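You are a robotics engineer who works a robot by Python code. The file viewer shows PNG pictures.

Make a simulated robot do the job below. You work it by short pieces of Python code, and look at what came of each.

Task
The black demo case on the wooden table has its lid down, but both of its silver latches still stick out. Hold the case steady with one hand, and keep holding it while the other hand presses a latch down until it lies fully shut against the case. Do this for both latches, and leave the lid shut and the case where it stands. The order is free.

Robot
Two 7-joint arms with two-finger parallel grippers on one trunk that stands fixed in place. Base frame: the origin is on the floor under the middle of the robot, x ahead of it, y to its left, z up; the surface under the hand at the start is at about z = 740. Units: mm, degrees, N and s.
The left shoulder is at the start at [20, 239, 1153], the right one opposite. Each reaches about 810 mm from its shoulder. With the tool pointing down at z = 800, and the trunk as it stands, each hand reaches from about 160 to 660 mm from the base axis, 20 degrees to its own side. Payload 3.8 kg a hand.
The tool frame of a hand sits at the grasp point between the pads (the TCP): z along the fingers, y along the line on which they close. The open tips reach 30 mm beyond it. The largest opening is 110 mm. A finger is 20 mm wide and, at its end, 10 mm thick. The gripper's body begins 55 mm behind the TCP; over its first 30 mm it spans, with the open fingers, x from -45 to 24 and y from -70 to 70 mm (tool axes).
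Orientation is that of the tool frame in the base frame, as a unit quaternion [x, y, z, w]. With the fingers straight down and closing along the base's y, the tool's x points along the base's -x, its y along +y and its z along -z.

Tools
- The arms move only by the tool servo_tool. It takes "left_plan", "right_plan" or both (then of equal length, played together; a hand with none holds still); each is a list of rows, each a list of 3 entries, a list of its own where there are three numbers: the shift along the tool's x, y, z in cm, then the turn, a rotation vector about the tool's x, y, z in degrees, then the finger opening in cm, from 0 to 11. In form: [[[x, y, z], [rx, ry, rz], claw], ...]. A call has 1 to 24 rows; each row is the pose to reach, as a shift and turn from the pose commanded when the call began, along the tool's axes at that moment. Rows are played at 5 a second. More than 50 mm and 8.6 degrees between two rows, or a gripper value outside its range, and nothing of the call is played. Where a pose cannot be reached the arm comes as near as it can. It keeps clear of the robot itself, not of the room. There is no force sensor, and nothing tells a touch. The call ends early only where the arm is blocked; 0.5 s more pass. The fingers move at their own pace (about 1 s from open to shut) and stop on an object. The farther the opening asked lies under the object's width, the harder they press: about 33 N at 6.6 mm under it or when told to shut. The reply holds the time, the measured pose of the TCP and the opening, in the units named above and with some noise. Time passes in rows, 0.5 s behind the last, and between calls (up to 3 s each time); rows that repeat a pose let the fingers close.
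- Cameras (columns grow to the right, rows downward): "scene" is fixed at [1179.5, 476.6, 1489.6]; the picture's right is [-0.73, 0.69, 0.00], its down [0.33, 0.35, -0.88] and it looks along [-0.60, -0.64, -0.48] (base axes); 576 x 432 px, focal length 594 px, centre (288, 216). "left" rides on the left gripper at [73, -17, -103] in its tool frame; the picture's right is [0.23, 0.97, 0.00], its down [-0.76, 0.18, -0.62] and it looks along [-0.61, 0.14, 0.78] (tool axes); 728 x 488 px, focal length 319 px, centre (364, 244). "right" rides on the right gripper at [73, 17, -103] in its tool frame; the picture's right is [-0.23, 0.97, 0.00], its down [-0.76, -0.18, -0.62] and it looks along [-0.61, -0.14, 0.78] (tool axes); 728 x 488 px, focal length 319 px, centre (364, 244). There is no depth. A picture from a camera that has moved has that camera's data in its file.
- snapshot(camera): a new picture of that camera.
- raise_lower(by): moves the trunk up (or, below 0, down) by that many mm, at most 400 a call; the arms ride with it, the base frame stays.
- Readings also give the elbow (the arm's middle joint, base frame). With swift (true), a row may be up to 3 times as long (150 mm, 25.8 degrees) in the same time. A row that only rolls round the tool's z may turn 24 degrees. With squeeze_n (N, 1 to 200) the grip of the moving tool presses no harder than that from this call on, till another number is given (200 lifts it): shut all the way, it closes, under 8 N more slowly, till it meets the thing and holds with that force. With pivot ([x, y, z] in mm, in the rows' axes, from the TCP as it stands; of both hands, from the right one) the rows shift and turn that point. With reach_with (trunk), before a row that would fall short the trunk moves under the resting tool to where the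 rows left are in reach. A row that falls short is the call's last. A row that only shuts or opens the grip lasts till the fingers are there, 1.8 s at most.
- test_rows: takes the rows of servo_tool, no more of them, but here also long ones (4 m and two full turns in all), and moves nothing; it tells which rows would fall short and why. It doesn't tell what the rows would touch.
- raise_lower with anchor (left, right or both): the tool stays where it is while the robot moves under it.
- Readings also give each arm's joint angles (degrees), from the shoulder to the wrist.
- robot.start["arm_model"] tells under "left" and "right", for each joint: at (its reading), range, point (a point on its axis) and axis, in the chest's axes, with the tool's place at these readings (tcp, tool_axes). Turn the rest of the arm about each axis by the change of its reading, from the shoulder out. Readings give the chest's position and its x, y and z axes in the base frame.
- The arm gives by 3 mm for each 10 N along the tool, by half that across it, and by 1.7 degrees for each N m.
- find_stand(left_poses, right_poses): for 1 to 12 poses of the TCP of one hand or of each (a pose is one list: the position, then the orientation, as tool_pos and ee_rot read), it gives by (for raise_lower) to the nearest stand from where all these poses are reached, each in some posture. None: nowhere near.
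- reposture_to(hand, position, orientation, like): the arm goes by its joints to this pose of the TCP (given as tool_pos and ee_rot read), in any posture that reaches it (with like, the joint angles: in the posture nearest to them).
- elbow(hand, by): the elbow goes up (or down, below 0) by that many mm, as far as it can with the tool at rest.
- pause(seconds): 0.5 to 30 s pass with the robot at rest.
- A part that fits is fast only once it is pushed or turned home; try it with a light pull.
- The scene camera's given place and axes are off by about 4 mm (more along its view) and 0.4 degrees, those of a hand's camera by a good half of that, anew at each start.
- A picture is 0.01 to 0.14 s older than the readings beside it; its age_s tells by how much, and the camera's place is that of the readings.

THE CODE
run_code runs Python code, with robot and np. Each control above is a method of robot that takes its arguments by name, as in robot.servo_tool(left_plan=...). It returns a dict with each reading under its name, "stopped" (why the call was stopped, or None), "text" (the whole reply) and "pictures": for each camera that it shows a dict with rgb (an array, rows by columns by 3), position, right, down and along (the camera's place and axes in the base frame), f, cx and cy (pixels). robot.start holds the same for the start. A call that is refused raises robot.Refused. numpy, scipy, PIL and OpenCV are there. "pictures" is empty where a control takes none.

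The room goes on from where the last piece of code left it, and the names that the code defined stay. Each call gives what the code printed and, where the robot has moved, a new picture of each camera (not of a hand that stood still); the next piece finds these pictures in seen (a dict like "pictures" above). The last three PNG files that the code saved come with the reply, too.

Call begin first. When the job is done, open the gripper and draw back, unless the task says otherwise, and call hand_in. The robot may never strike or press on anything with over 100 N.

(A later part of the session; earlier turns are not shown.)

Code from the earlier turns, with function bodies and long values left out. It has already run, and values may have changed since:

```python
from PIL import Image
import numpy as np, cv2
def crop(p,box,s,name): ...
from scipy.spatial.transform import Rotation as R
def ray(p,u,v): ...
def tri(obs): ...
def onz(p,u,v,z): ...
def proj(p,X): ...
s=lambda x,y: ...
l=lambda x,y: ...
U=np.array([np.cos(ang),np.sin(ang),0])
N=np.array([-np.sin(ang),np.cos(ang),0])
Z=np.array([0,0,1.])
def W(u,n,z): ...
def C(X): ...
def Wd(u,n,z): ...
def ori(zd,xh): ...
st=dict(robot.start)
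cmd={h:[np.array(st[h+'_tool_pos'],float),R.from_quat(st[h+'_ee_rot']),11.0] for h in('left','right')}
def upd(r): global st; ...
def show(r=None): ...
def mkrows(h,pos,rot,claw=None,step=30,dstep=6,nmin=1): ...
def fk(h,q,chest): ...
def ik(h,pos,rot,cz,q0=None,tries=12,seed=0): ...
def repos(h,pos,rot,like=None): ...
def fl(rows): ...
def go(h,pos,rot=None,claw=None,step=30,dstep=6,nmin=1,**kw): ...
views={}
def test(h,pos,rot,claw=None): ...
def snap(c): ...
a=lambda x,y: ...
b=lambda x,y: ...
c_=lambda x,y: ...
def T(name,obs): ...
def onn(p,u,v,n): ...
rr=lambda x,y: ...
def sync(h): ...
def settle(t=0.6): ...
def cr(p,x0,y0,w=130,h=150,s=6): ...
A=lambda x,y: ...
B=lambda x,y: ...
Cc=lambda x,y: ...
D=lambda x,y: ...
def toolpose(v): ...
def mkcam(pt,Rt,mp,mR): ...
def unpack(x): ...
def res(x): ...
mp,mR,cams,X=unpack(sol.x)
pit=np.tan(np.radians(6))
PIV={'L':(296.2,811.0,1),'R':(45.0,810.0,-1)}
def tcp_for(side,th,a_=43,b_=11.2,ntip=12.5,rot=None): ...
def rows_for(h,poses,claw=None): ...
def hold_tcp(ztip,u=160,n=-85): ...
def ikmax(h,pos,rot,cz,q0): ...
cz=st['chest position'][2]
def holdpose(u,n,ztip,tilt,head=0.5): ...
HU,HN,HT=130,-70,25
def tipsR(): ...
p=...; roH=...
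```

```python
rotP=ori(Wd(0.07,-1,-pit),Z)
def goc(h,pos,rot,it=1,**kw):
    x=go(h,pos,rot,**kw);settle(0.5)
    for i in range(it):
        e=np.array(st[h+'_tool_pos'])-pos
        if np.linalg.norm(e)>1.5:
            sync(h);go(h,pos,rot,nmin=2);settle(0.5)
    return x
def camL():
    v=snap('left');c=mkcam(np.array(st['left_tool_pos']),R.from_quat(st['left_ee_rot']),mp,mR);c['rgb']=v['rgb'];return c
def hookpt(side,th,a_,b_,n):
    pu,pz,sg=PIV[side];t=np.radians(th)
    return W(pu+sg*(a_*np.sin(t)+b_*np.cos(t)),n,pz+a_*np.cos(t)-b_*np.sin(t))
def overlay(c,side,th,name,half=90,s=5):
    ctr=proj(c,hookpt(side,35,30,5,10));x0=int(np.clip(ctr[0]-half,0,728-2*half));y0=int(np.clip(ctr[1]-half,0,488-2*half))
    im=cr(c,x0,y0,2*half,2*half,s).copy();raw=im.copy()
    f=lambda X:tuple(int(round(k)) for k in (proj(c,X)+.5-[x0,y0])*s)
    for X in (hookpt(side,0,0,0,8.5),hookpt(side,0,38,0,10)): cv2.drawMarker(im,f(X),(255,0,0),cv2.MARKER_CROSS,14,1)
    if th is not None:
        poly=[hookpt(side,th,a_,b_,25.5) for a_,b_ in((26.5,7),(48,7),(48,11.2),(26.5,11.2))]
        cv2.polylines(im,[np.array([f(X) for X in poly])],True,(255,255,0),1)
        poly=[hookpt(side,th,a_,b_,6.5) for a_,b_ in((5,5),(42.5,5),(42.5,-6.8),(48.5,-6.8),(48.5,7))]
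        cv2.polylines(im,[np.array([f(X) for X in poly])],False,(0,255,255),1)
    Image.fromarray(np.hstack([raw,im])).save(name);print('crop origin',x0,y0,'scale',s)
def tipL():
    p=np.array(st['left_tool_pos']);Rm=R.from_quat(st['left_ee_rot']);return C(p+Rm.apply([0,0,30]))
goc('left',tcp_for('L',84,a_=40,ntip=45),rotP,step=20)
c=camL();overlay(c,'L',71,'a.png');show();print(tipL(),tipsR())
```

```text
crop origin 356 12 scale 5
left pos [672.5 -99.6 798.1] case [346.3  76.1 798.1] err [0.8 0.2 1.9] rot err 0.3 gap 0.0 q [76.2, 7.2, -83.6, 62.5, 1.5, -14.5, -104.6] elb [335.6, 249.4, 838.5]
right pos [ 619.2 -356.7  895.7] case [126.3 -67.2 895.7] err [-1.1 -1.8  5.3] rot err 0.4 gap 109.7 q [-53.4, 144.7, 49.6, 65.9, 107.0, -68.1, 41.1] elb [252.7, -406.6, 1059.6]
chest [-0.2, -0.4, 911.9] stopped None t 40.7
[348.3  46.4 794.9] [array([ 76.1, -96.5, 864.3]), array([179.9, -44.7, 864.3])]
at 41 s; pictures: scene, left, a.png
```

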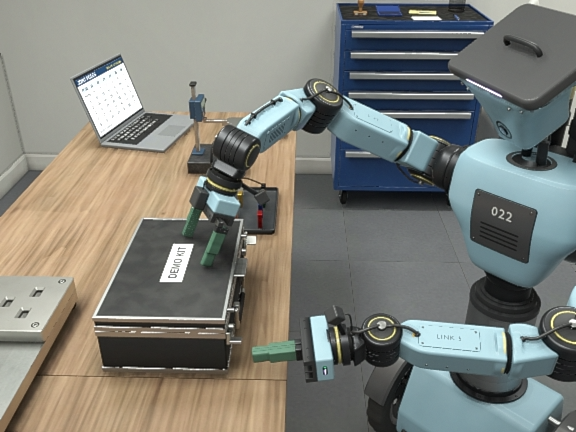

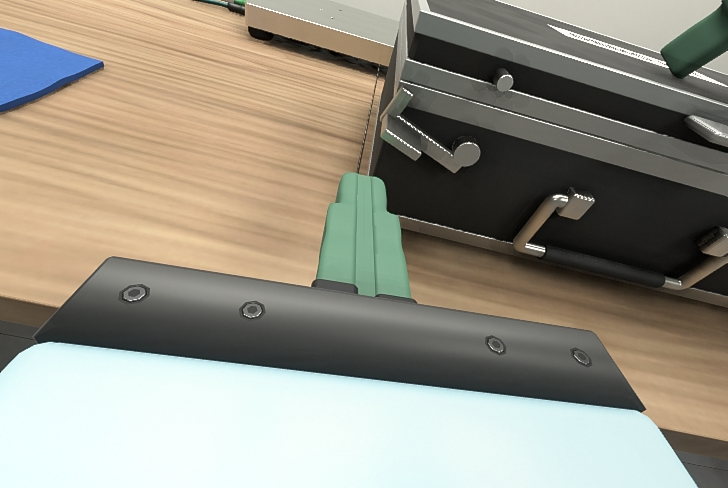

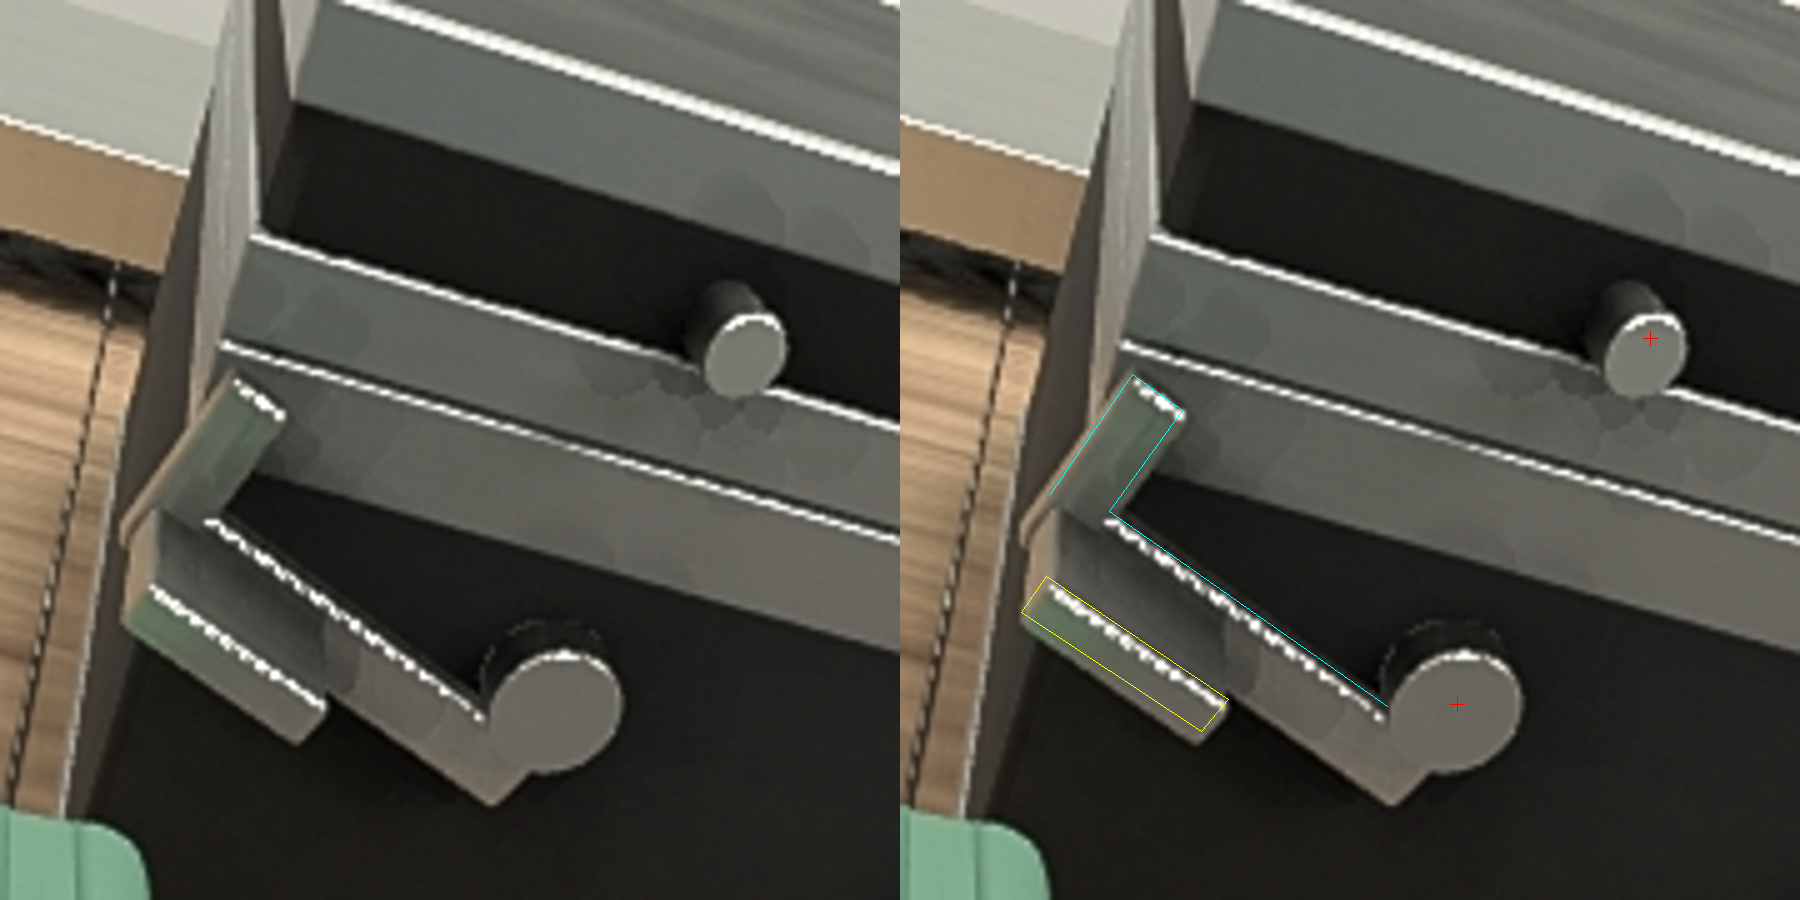

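```python
sync('left')
go('left',tcp_for('L',84,a_=40,ntip=12.5),rotP,step=8);settle(0.5);print(tipL())
def arc(side,ths,rot,afun=lambda t:42,ntip=12.5):
    poses=[(tcp_for(side,t,a_=afun(t),ntip=ntip,rot=rot),rot) for t in ths]
    x=upd(robot.servo_tool(left_plan=rows_for('left',poses)))
    cmd['left'][0]=poses[-1][0];cmd['left'][1]=rot
    if x['stopped']:print('STOPPED',x['text'])
    elif 'short' in x['text']:print(x['text'])
    settle(0.5);print('err(case)',C(st['left_tool_pos'])-C(poses[-1][0]),'tip',tipL(),'hold',tipsR())
arc('L',np.arange(81,44,-3),rotP,lambda t:41)
c=camL();overlay(c,'L',45,'a.png');show()
```

```text
[348.4  14.7 792.2]
err(case) [ 1.3  0.9 -0.2] tip [345.3  15.3 820.8] hold [array([ 76.1, -96.5, 864.3]), array([179.9, -44.7, 864.3])]
crop origin 334 90 scale 5
left pos [ 692.2 -124.   824. ] case [342.9  45.  824. ] err [ 0.3  1.5 -0.2] rot err 0.7 gap 0.0 q [81.7, 0.0, -87.9, 51.2, 5.8, -11.2, -102.9] elb [337.7, 210.5, 866.6]
right pos [ 619.2 -356.7  895.7] case [126.3 -67.2 895.7] err [-1.1 -1.8  5.3] rot err 0.4 gap 109.7 q [-53.4, 144.7, 49.6, 65.9, 107.0, -68.1, 41.1] elb [251.3, -409.3, 1060.4]
chest [-0.1, -0.3, 911.9] stopped None t 47.2
at 47 s; pictures: scene, left, a.png
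```

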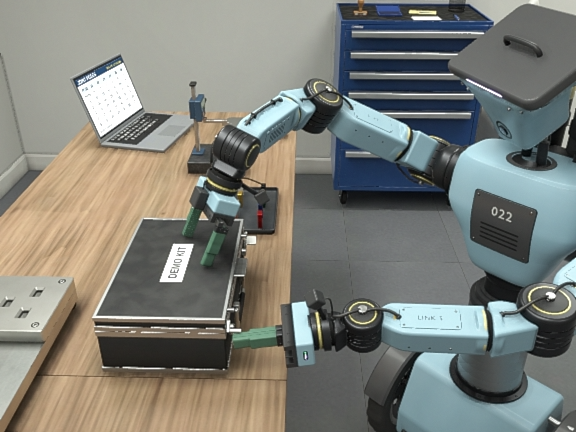

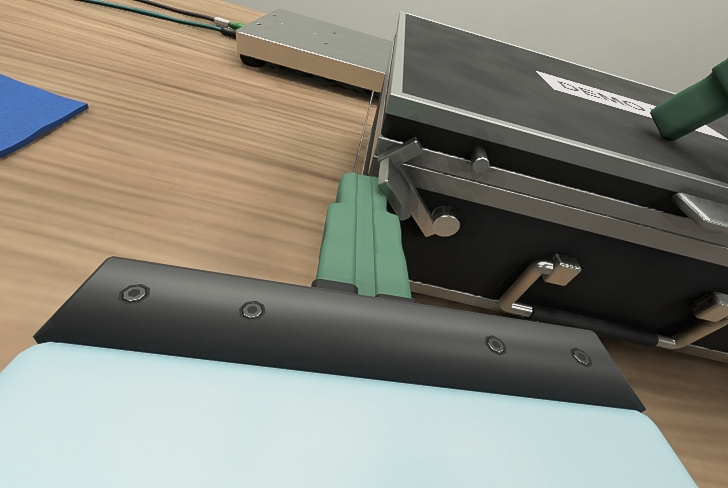

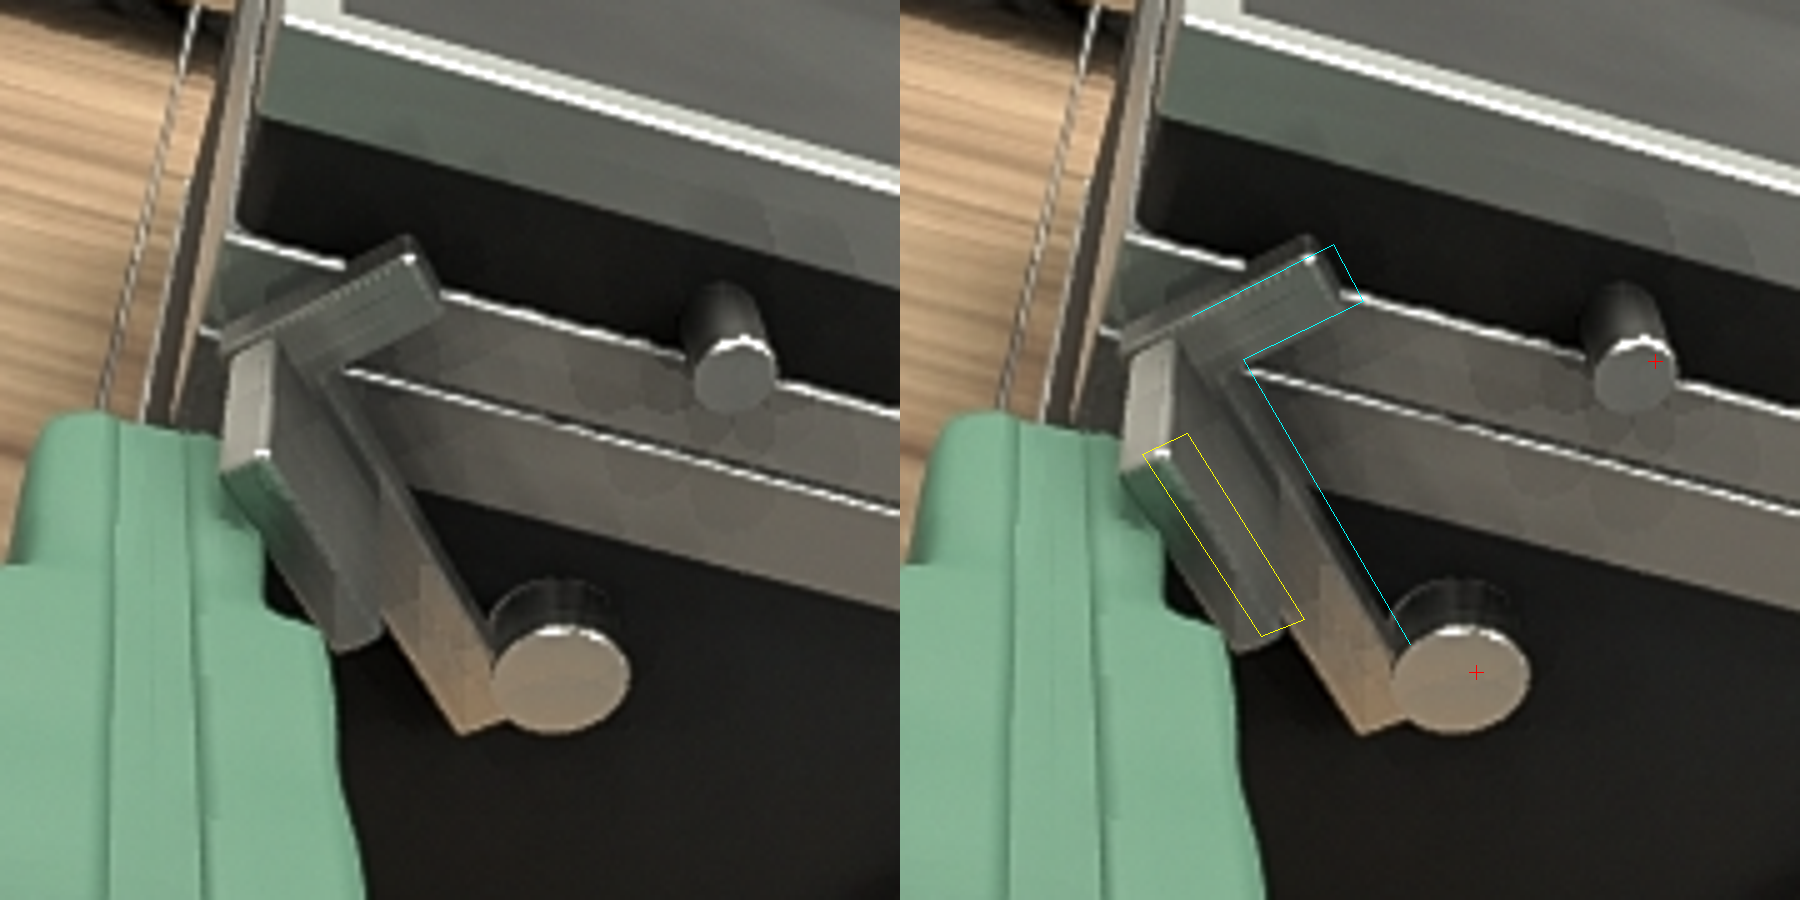

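```python
arc('L',np.linspace(42,6,13),rotP,lambda t:42,ntip=11.5)
c=camL();overlay(c,'L',8,'a.png');show()
```

```text
err(case) [ 0.5 -1.3 -0.1] tip [323.1  12.  840.4] hold [array([ 76.2, -96.4, 864.3]), array([180. , -44.7, 864.3])]
crop origin 277 116 scale 5
left pos [ 678.9 -142.   843.6] case [320.7  41.7 843.6] err [ 1.3 -0.6 -0.1] rot err 0.5 gap 0.0 q [84.2, -0.3, -89.3, 54.8, 7.9, -15.3, -102.1] elb [341.4, 206.9, 877.1]
right pos [ 619.2 -356.6  895.7] case [126.4 -67.1 895.7] err [-1.1 -1.7  5.3] rot err 0.4 gap 109.7 q [-53.4, 144.7, 49.6, 65.9, 107.0, -68.1, 41.1] elb [251.3, -409.3, 1060.4]
chest [-0.2, -0.3, 911.9] stopped None t 50.6
at 51 s; pictures: scene, left, a.png
```

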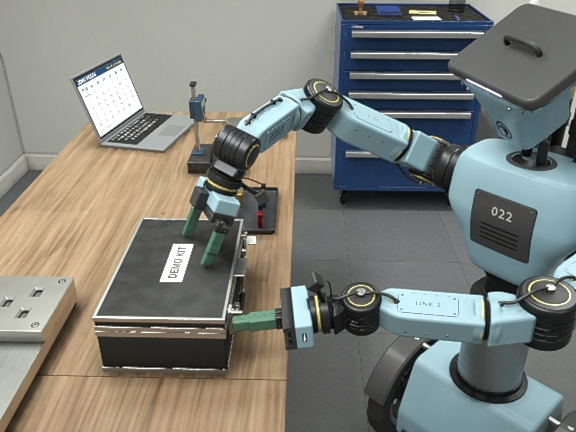

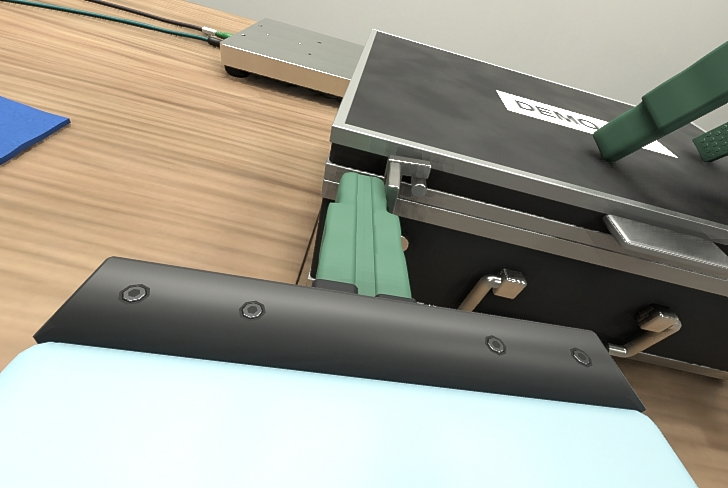

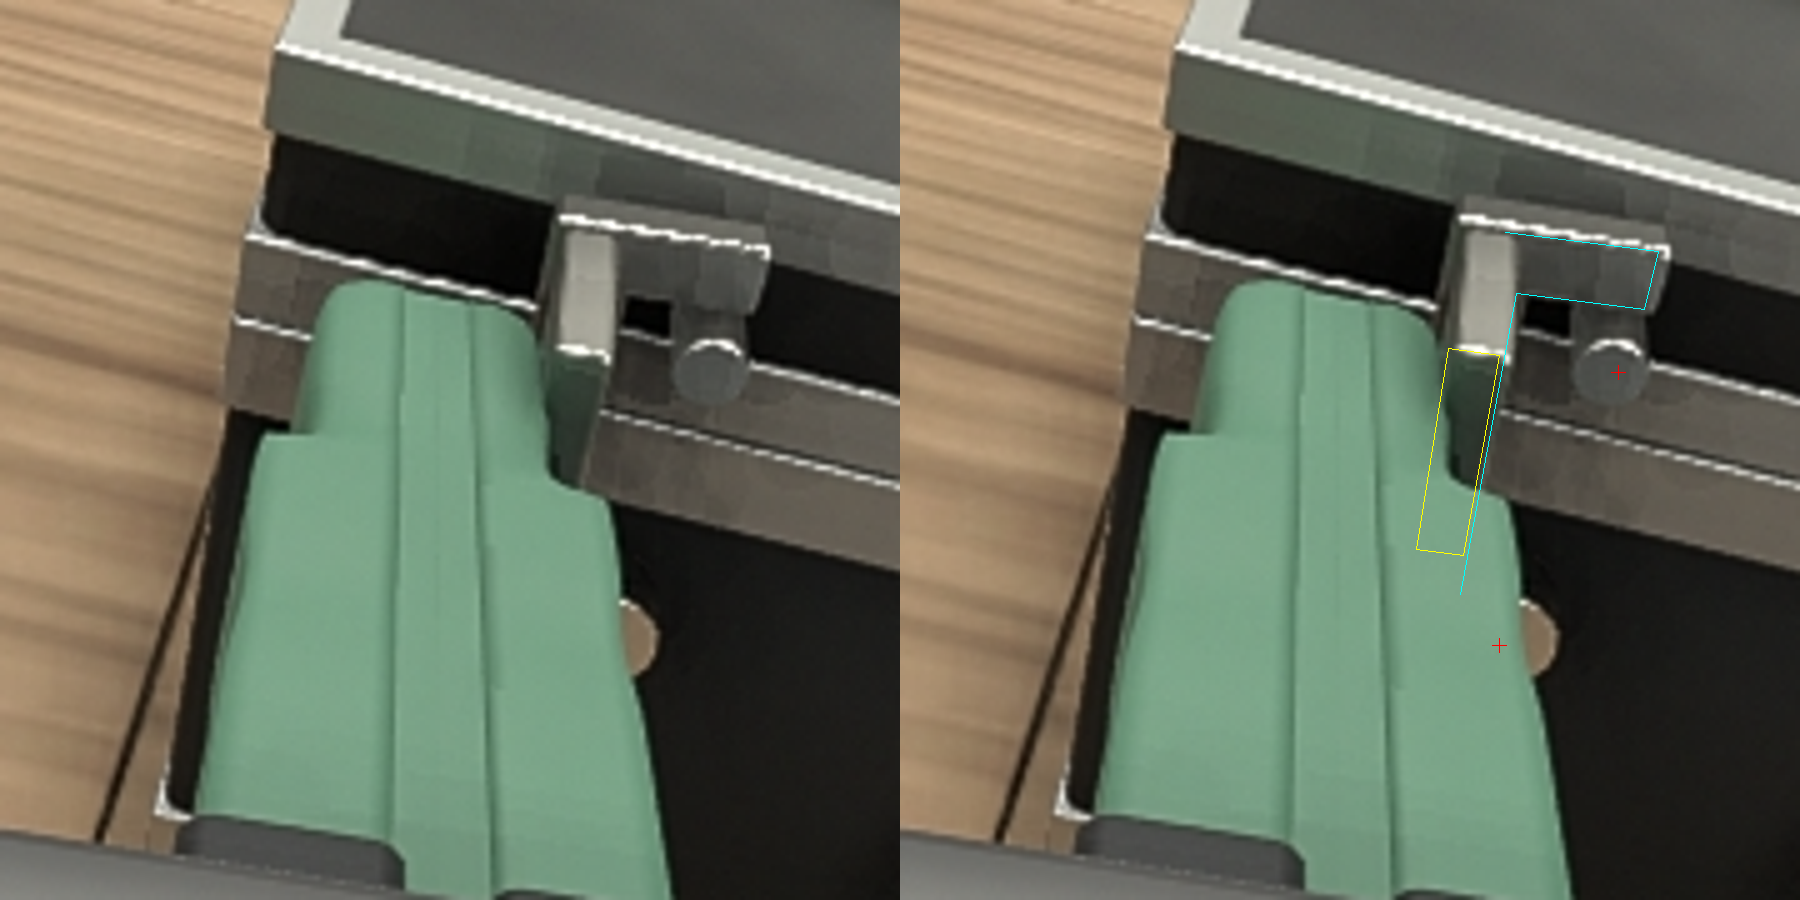

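```python
ims=[]
for t in (3,1,-1,-3):
    arc('L',[t,t],rotP,lambda t:43,ntip=12)
    c=camL();ims.append(cr(c,370,140,70,70,6))
Image.fromarray(np.hstack(ims)).save('b.png')
overlay(c,'L',0,'a.png');show()
```

```text
err(case) [ 0.3 -0.9 -0.4] tip [320.9  13.  841.9] hold [array([ 76.2, -96.4, 864.3]), array([180. , -44.7, 864.3])]
err(case) [-0.4 -0.1 -0.7] tip [318.6  13.7 842.1] hold [array([ 76.2, -96.4, 864.3]), array([180. , -44.7, 864.3])]
err(case) [ 0.5 -0.3 -1.9] tip [318.2  13.6 841.2] hold [array([ 76.2, -96.6, 864.3]), array([180. , -44.8, 864.3])]
err(case) [ 1.8 -0.2 -2.3] tip [318.   13.6 841.2] hold [array([ 76.2, -96.6, 864.3]), array([180. , -44.8, 864.3])]
crop origin 267 113 scale 5
left pos [ 674.  -144.6  844.4] case [315.5  43.4 844.4] err [ 1.4  1.1 -2.3] rot err 0.8 gap 0.0 q [84.3, -0.2, -89.2, 56.2, 7.7, -16.9, -102.0] elb [340.7, 207.7, 882.6]
right pos [ 619.3 -356.7  895.7] case [126.4 -67.3 895.7] err [-1.  -1.8  5.3] rot err 0.4 gap 109.7 q [-53.4, 144.7, 49.6, 65.9, 107.1, -68.1, 41.1] elb [251.3, -409.3, 1060.4]
chest [0.0, -0.3, 911.9] stopped None t 54.8
at 55 s; pictures: scene, left, b.png, a.png
```

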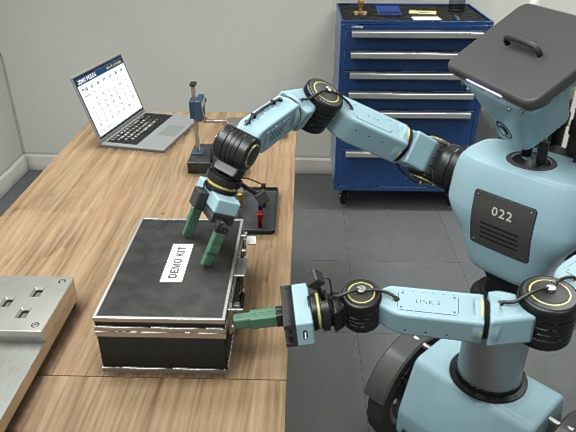

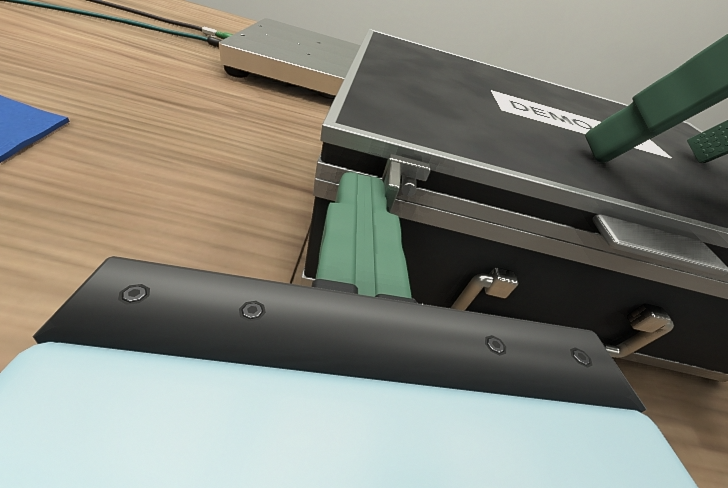

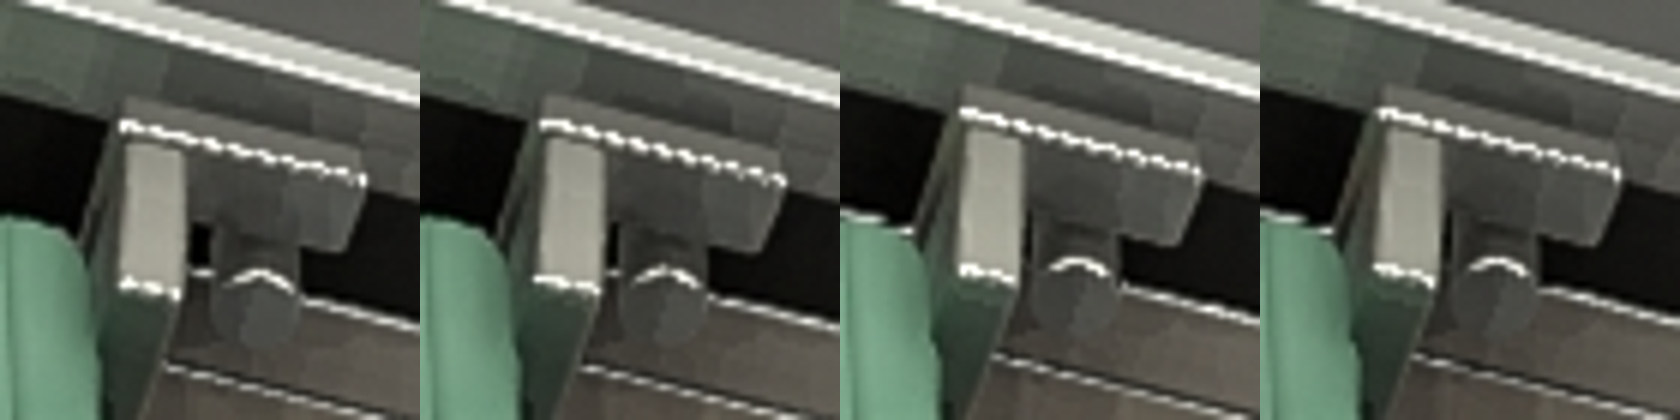

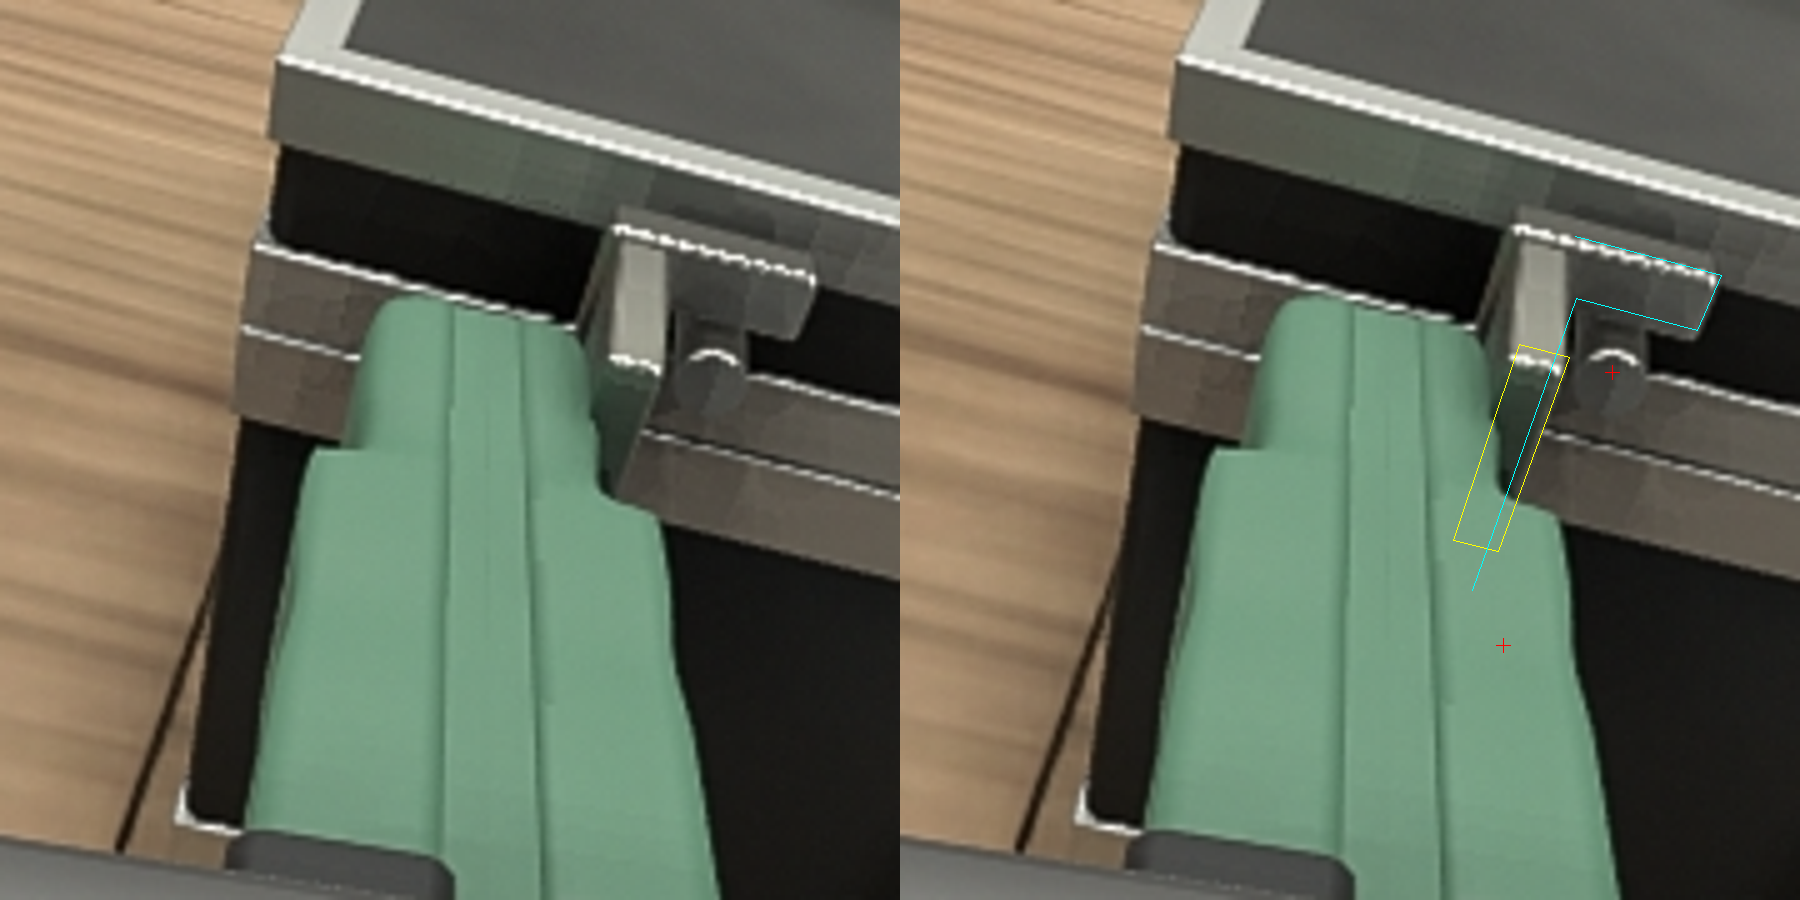

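```python
go('left',cmd['left'][0]+10*U,rotP,step=5)
go('left',cmd['left'][0]+45*N,rotP,step=15)
go('left',W(280,85,800),rotP,step=20);settle(0.6)
c=camL();views['Lshut']=c;overlay(c,'L',0,'a.png');show();print(tipsR())
```

```text
crop origin 221 0 scale 5
left pos [ 618.5 -141.7  798.7] case [278.4  84.8 798.7] err [-1.  -1.3 -1.3] rot err 0.7 gap 0.0 q [74.3, 6.0, -83.8, 74.0, -2.9, -27.4, -102.1] elb [332.1, 243.6, 829.4]
right pos [ 619.2 -356.6  895.7] case [126.4 -67.1 895.7] err [-1.1 -1.7  5.3] rot err 0.4 gap 109.7 q [-53.4, 144.8, 49.6, 65.9, 107.0, -68.1, 41.1] elb [253.6, -406.2, 1062.9]
chest [-0.2, -0.4, 911.8] stopped None t 58.7
[array([ 76.2, -96.4, 864.3]), array([180. , -44.7, 864.3])]
at 59 s; pictures: scene, left, a.png
```

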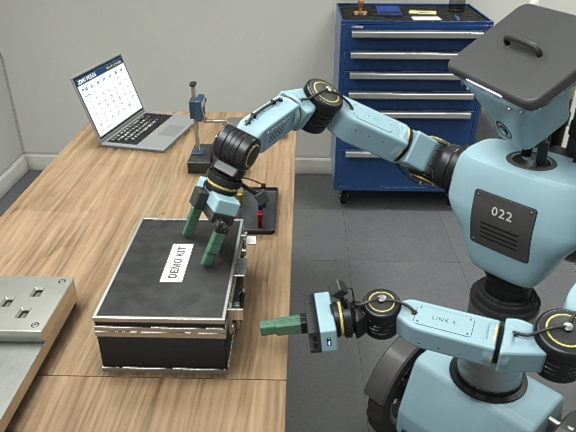

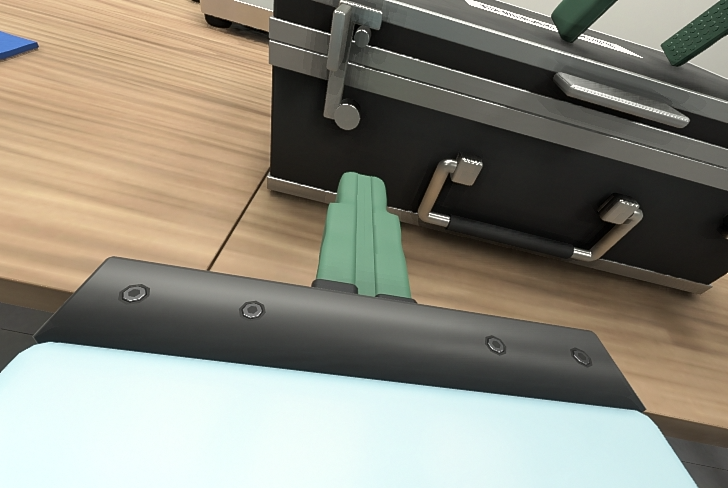

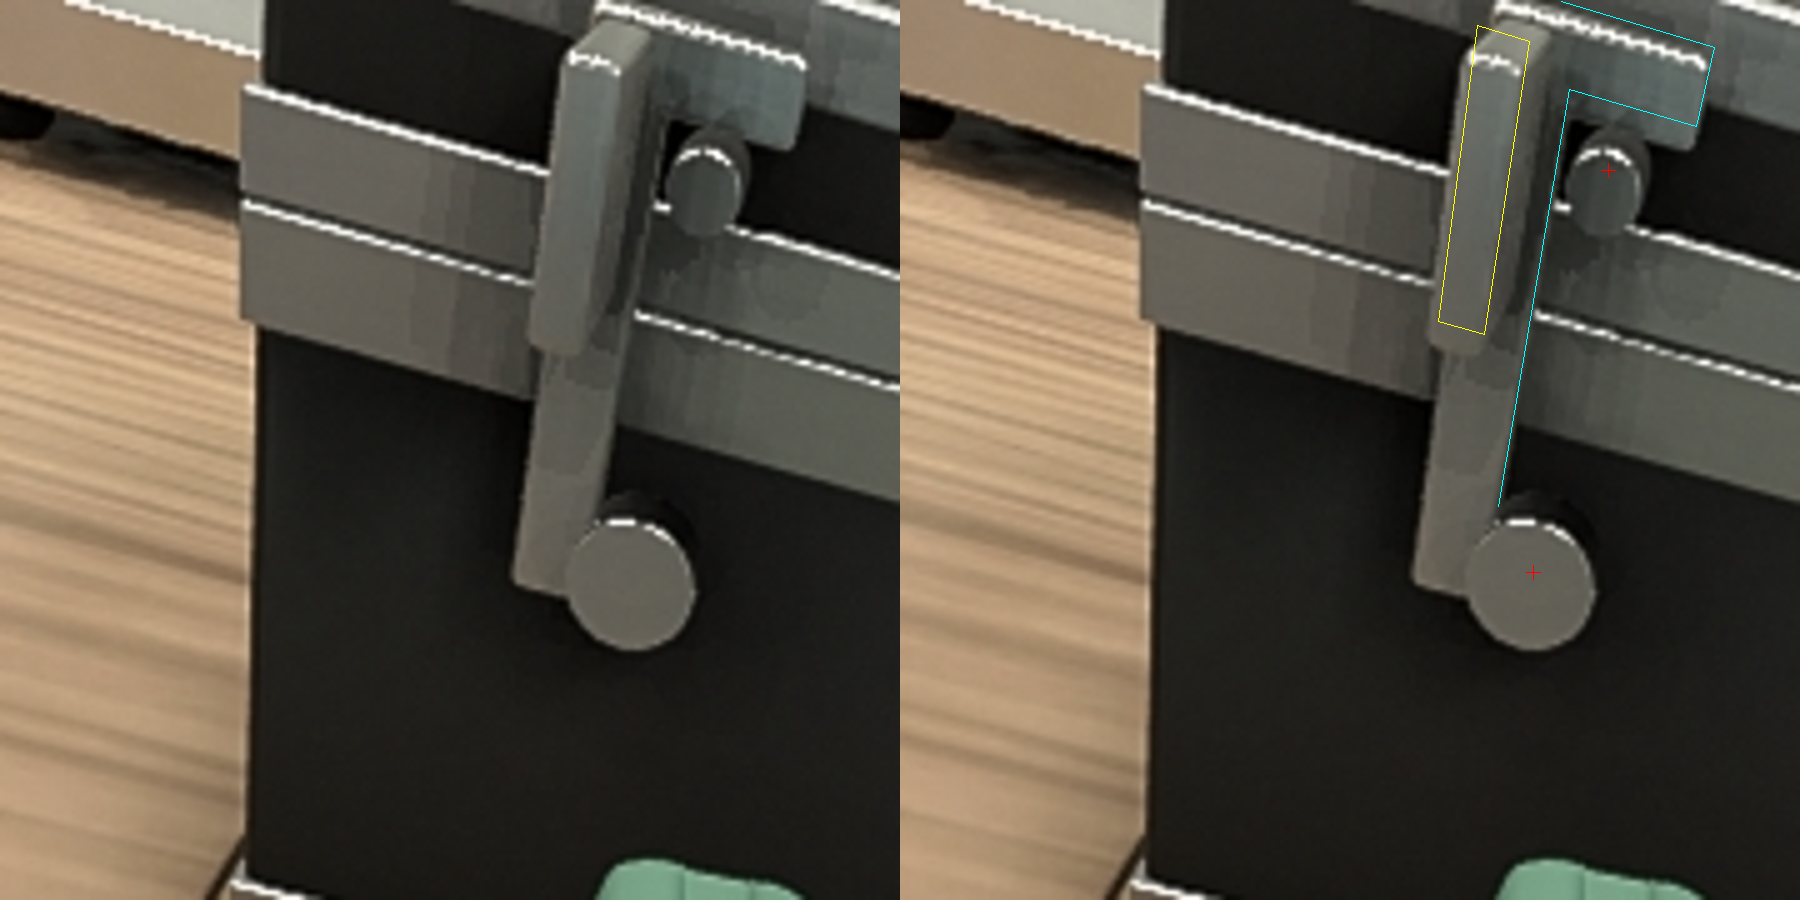

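```python
sync('left')
rotQ=ori(Wd(-np.tan(np.radians(16)),-1,-pit),Z)
afR=lambda t:np.interp(t,[0,20,40,60,84],[43,42,38,34,32])
go('left',W(120,95,805),rotQ,step=22);settle(0.5);sync('left')
poses=[(tcp_for('R',87,a_=32,ntip=42,rot=rotQ),rotQ)]+[(tcp_for('R',t,a_=afR(t),rot=rotQ,ntip=11.5),rotQ) for t in (87,75,60,40,20,0,-4)]
print([C(p) for p,q in poses])
tx=robot.test_rows(left_plan=rows_for('left',poses))['text'];print(tx)
if 'every row' in tx:
    x=go('left',poses[0][0],rotQ,step=15);settle(0.5);print(x['text'] if 'short' in x['text'] else '')
c=camL();overlay(c,'R',71,'a.png');show();print(tipL(),tipsR())
```

```text
[array([  8.6,  74.9, 792.6]), array([  8.6,  44.4, 792.6]), array([  6.6,  44.4, 799.7]), array([  6.1,  44.4, 809.4]), array([  8.1,  44.4, 824. ]), array([ 16.3,  44.4, 837.7]), array([ 29.9,  44.4, 845.1]), array([ 33. ,  44.4, 845.7])]
every row is in reach

crop origin 216 0 scale 5
left pos [ 435.8 -342.1  789.9] case [  7.5  73.2 789.9] err [ 0.3 -1.9 -2.7] rot err 0.2 gap 0.0 q [71.6, -16.4, -89.1, 71.6, -5.8, -27.4, -101.6] elb [304.5, 121.7, 818.0]
right pos [ 619.2 -356.6  895.7] case [126.4 -67.1 895.7] err [-1.1 -1.7  5.3] rot err 0.4 gap 109.7 q [-53.4, 144.8, 49.6, 65.9, 107.0, -68.1, 41.1] elb [252.7, -403.5, 1062.7]
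chest [-0.2, -0.4, 911.8] stopped None t 63.8
[ -0.9  44.6 786.9] [array([ 76.2, -96.4, 864.3]), array([180. , -44.7, 864.3])]
at 64 s; pictures: scene, left, a.png
```

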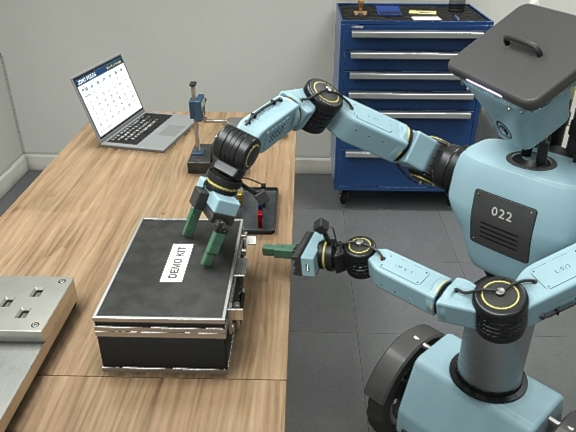

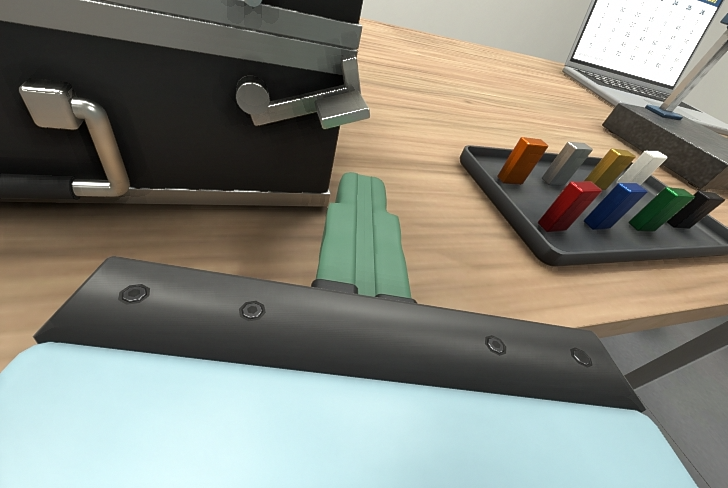

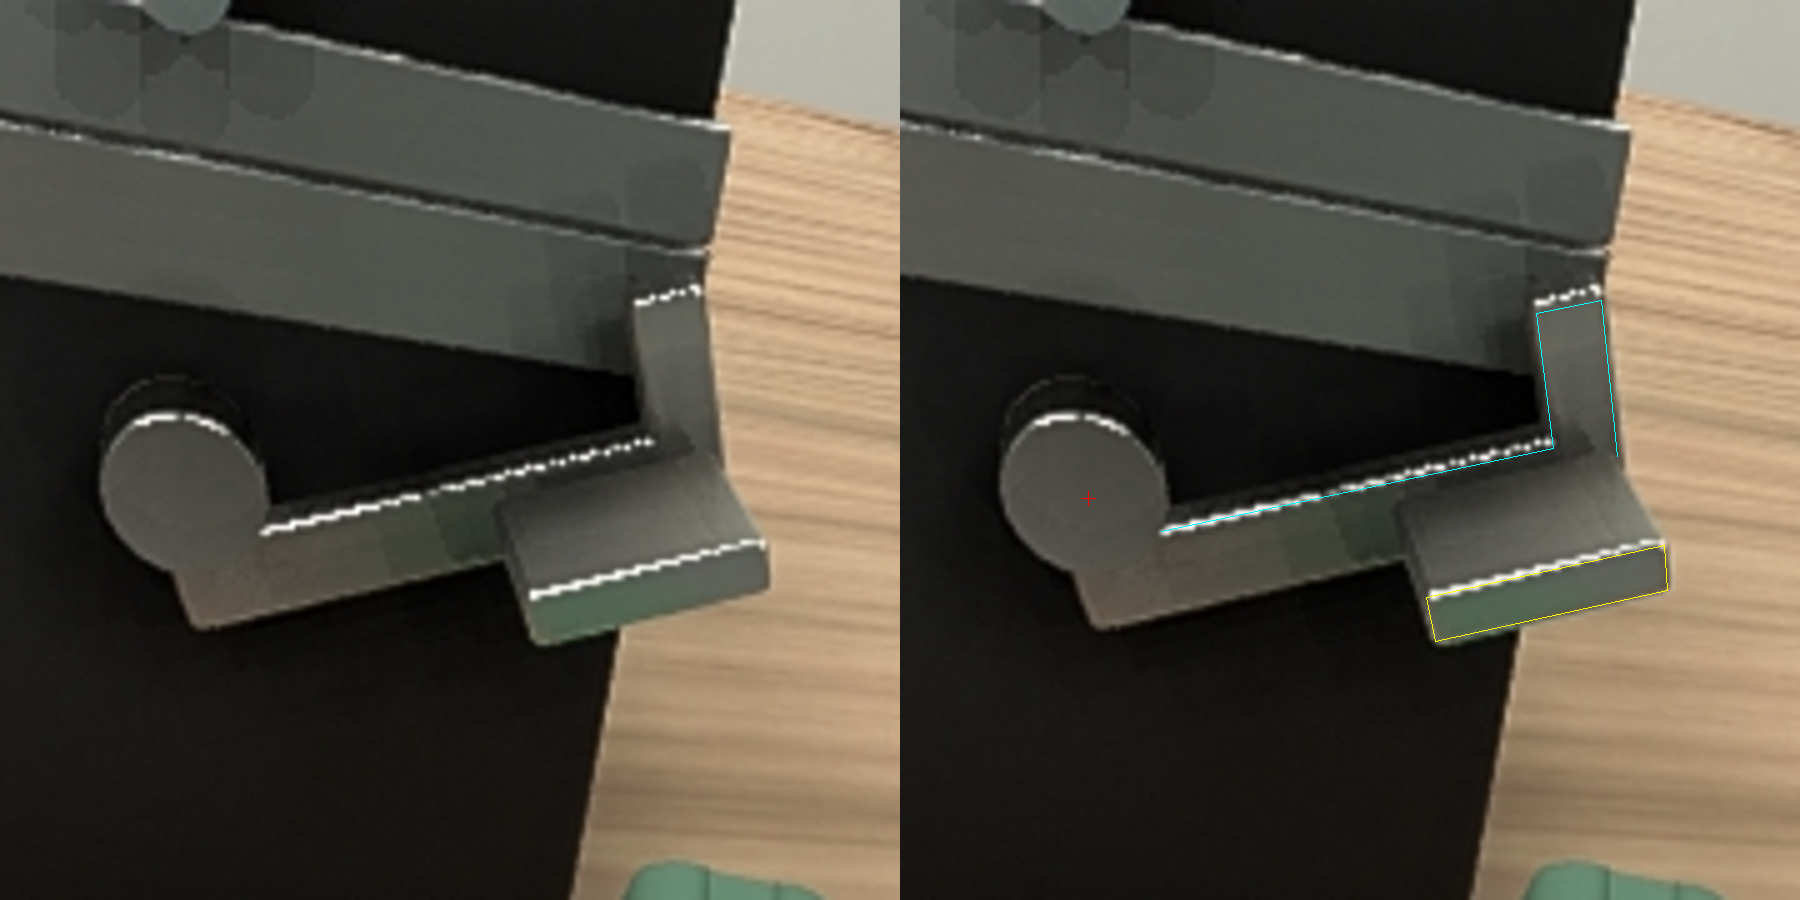

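```python
sync('left')
go('left',tcp_for('R',82,a_=33,ntip=38,rot=rotQ),rotQ,step=8)
x=go('left',tcp_for('R',82,a_=33,ntip=11.5,rot=rotQ),rotQ,step=8);settle(0.5);print(tipL(),x['text'] if 'short' in x['text'] else '')
if np.linalg.norm(np.array(st['left_tool_pos'])-cmd['left'][0])<4:
    arc('R',np.arange(79,39,-3),rotQ,afR,ntip=11.5)
c=camL();overlay(c,'R',40,'a.png');show()
```

```text
[  0.8  15.8 794. ] 
err(case) [ 2.1 -0.8  1.1] tip [  2.1  14.9 822.1] hold [array([ 76.2, -96.4, 864.3]), array([180. , -44.7, 864.3])]
crop origin 224 77 scale 5
left pos [ 458.8 -361.   825.1] case [ 10.3  43.6 825.1] err [2.  1.  1.1] rot err 0.5 gap 0.0 q [78.0, -20.9, -89.1, 62.7, 0.7, -23.5, -101.3] elb [301.8, 95.9, 853.7]
right pos [ 619.2 -356.6  895.7] case [126.4 -67.1 895.7] err [-1.1 -1.7  5.3] rot err 0.4 gap 109.7 q [-53.4, 144.8, 49.6, 65.9, 107.0, -68.1, 41.1] elb [252.7, -403.5, 1062.7]
chest [-0.2, -0.4, 911.8] stopped None t 69.6
at 70 s; pictures: scene, left, a.png
```

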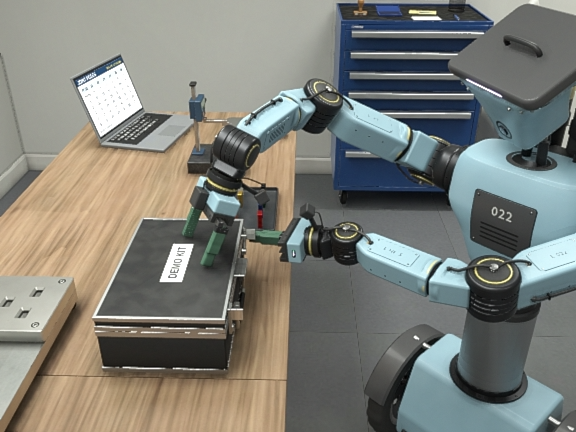

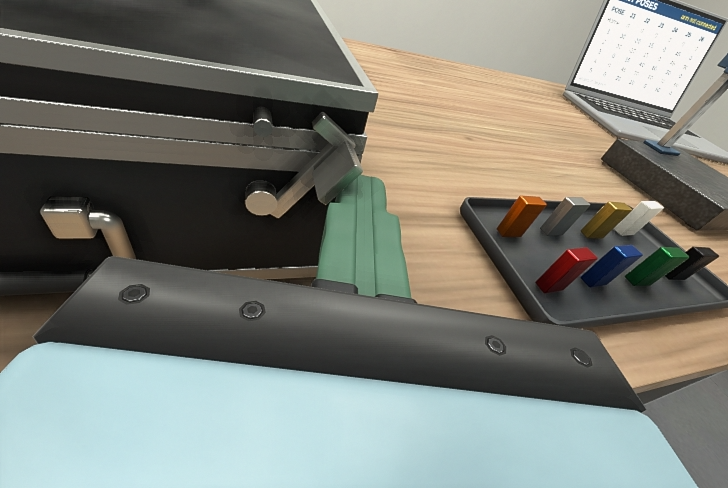

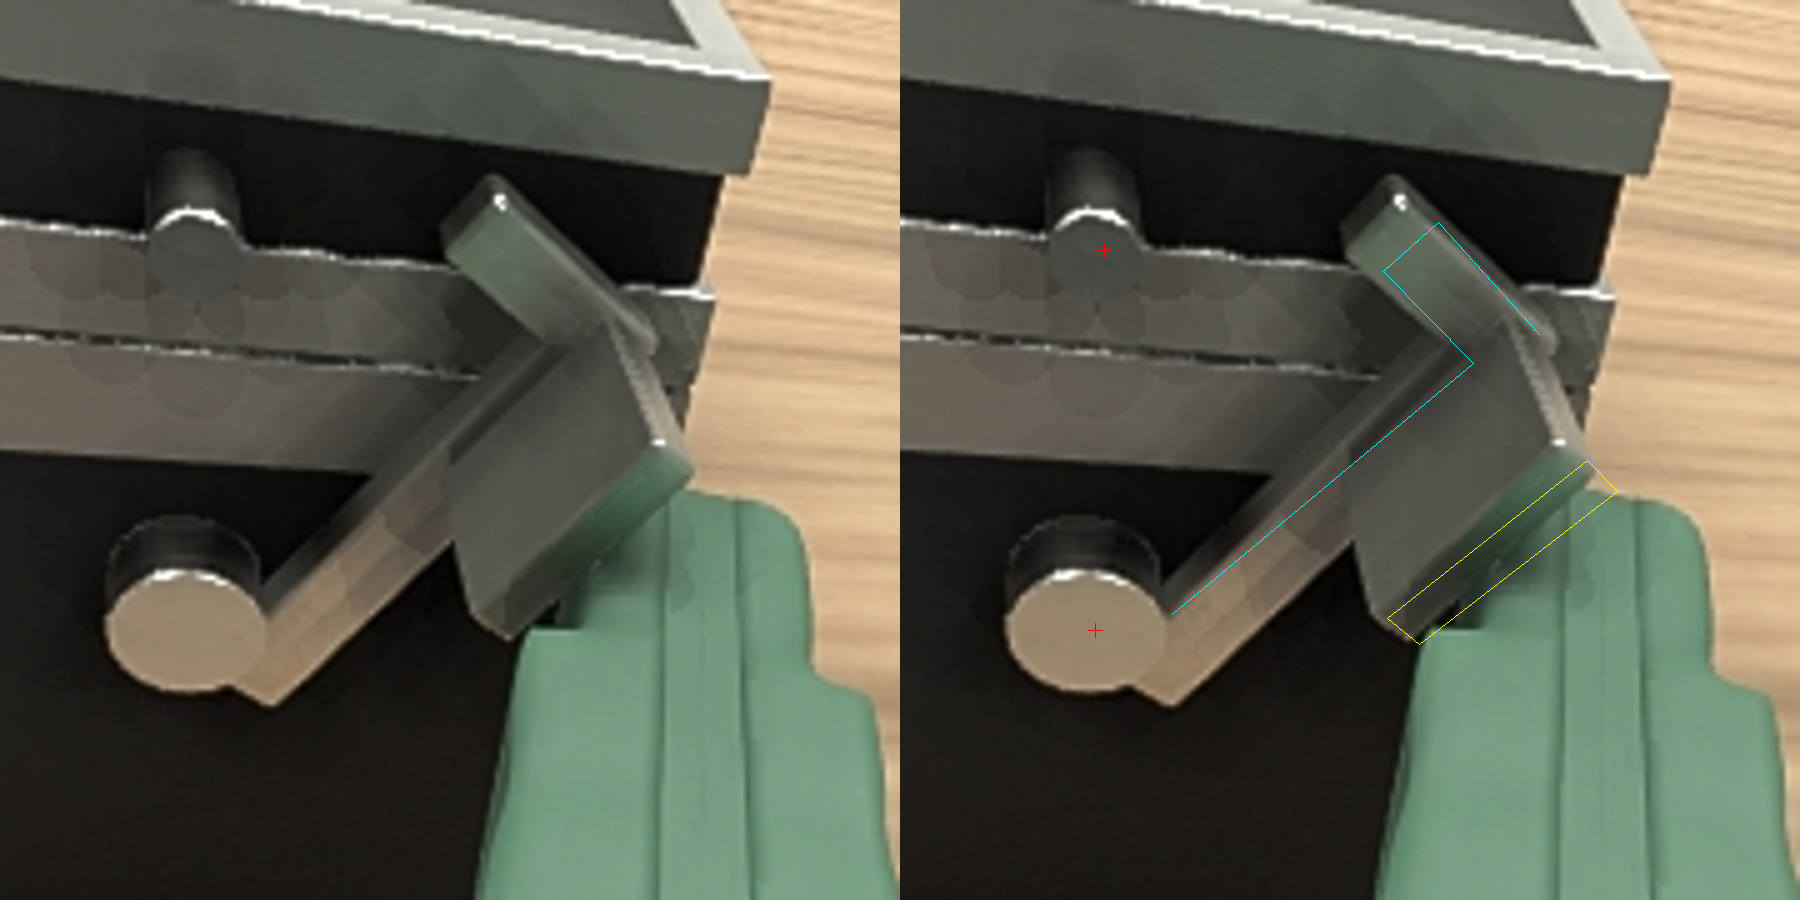

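```python
arc('R',np.linspace(37,9,11),rotQ,afR,ntip=11)
c=camL();overlay(c,'R',6,'a.png');show()
```

```text
err(case) [3.  0.2 1.3] tip [ 18.3  15.3 840.7] hold [array([ 76.2, -96.4, 864.3]), array([180. , -44.7, 864.3])]
crop origin 252 111 scale 5
left pos [ 469.9 -349.2  843.6] case [ 26.5  44.  843.6] err [2.  2.3 1.3] rot err 0.6 gap 0.0 q [81.6, -18.7, -89.5, 64.5, 4.6, -23.1, -101.5] elb [314.4, 106.4, 866.1]
right pos [ 619.2 -356.6  895.7] case [126.4 -67.1 895.7] err [-1.1 -1.7  5.3] rot err 0.4 gap 109.7 q [-53.4, 144.8, 49.6, 65.9, 107.0, -68.1, 41.1] elb [252.7, -403.5, 1062.7]
chest [-0.2, -0.4, 911.8] stopped None t 72.6
at 73 s; pictures: scene, left, a.png
```

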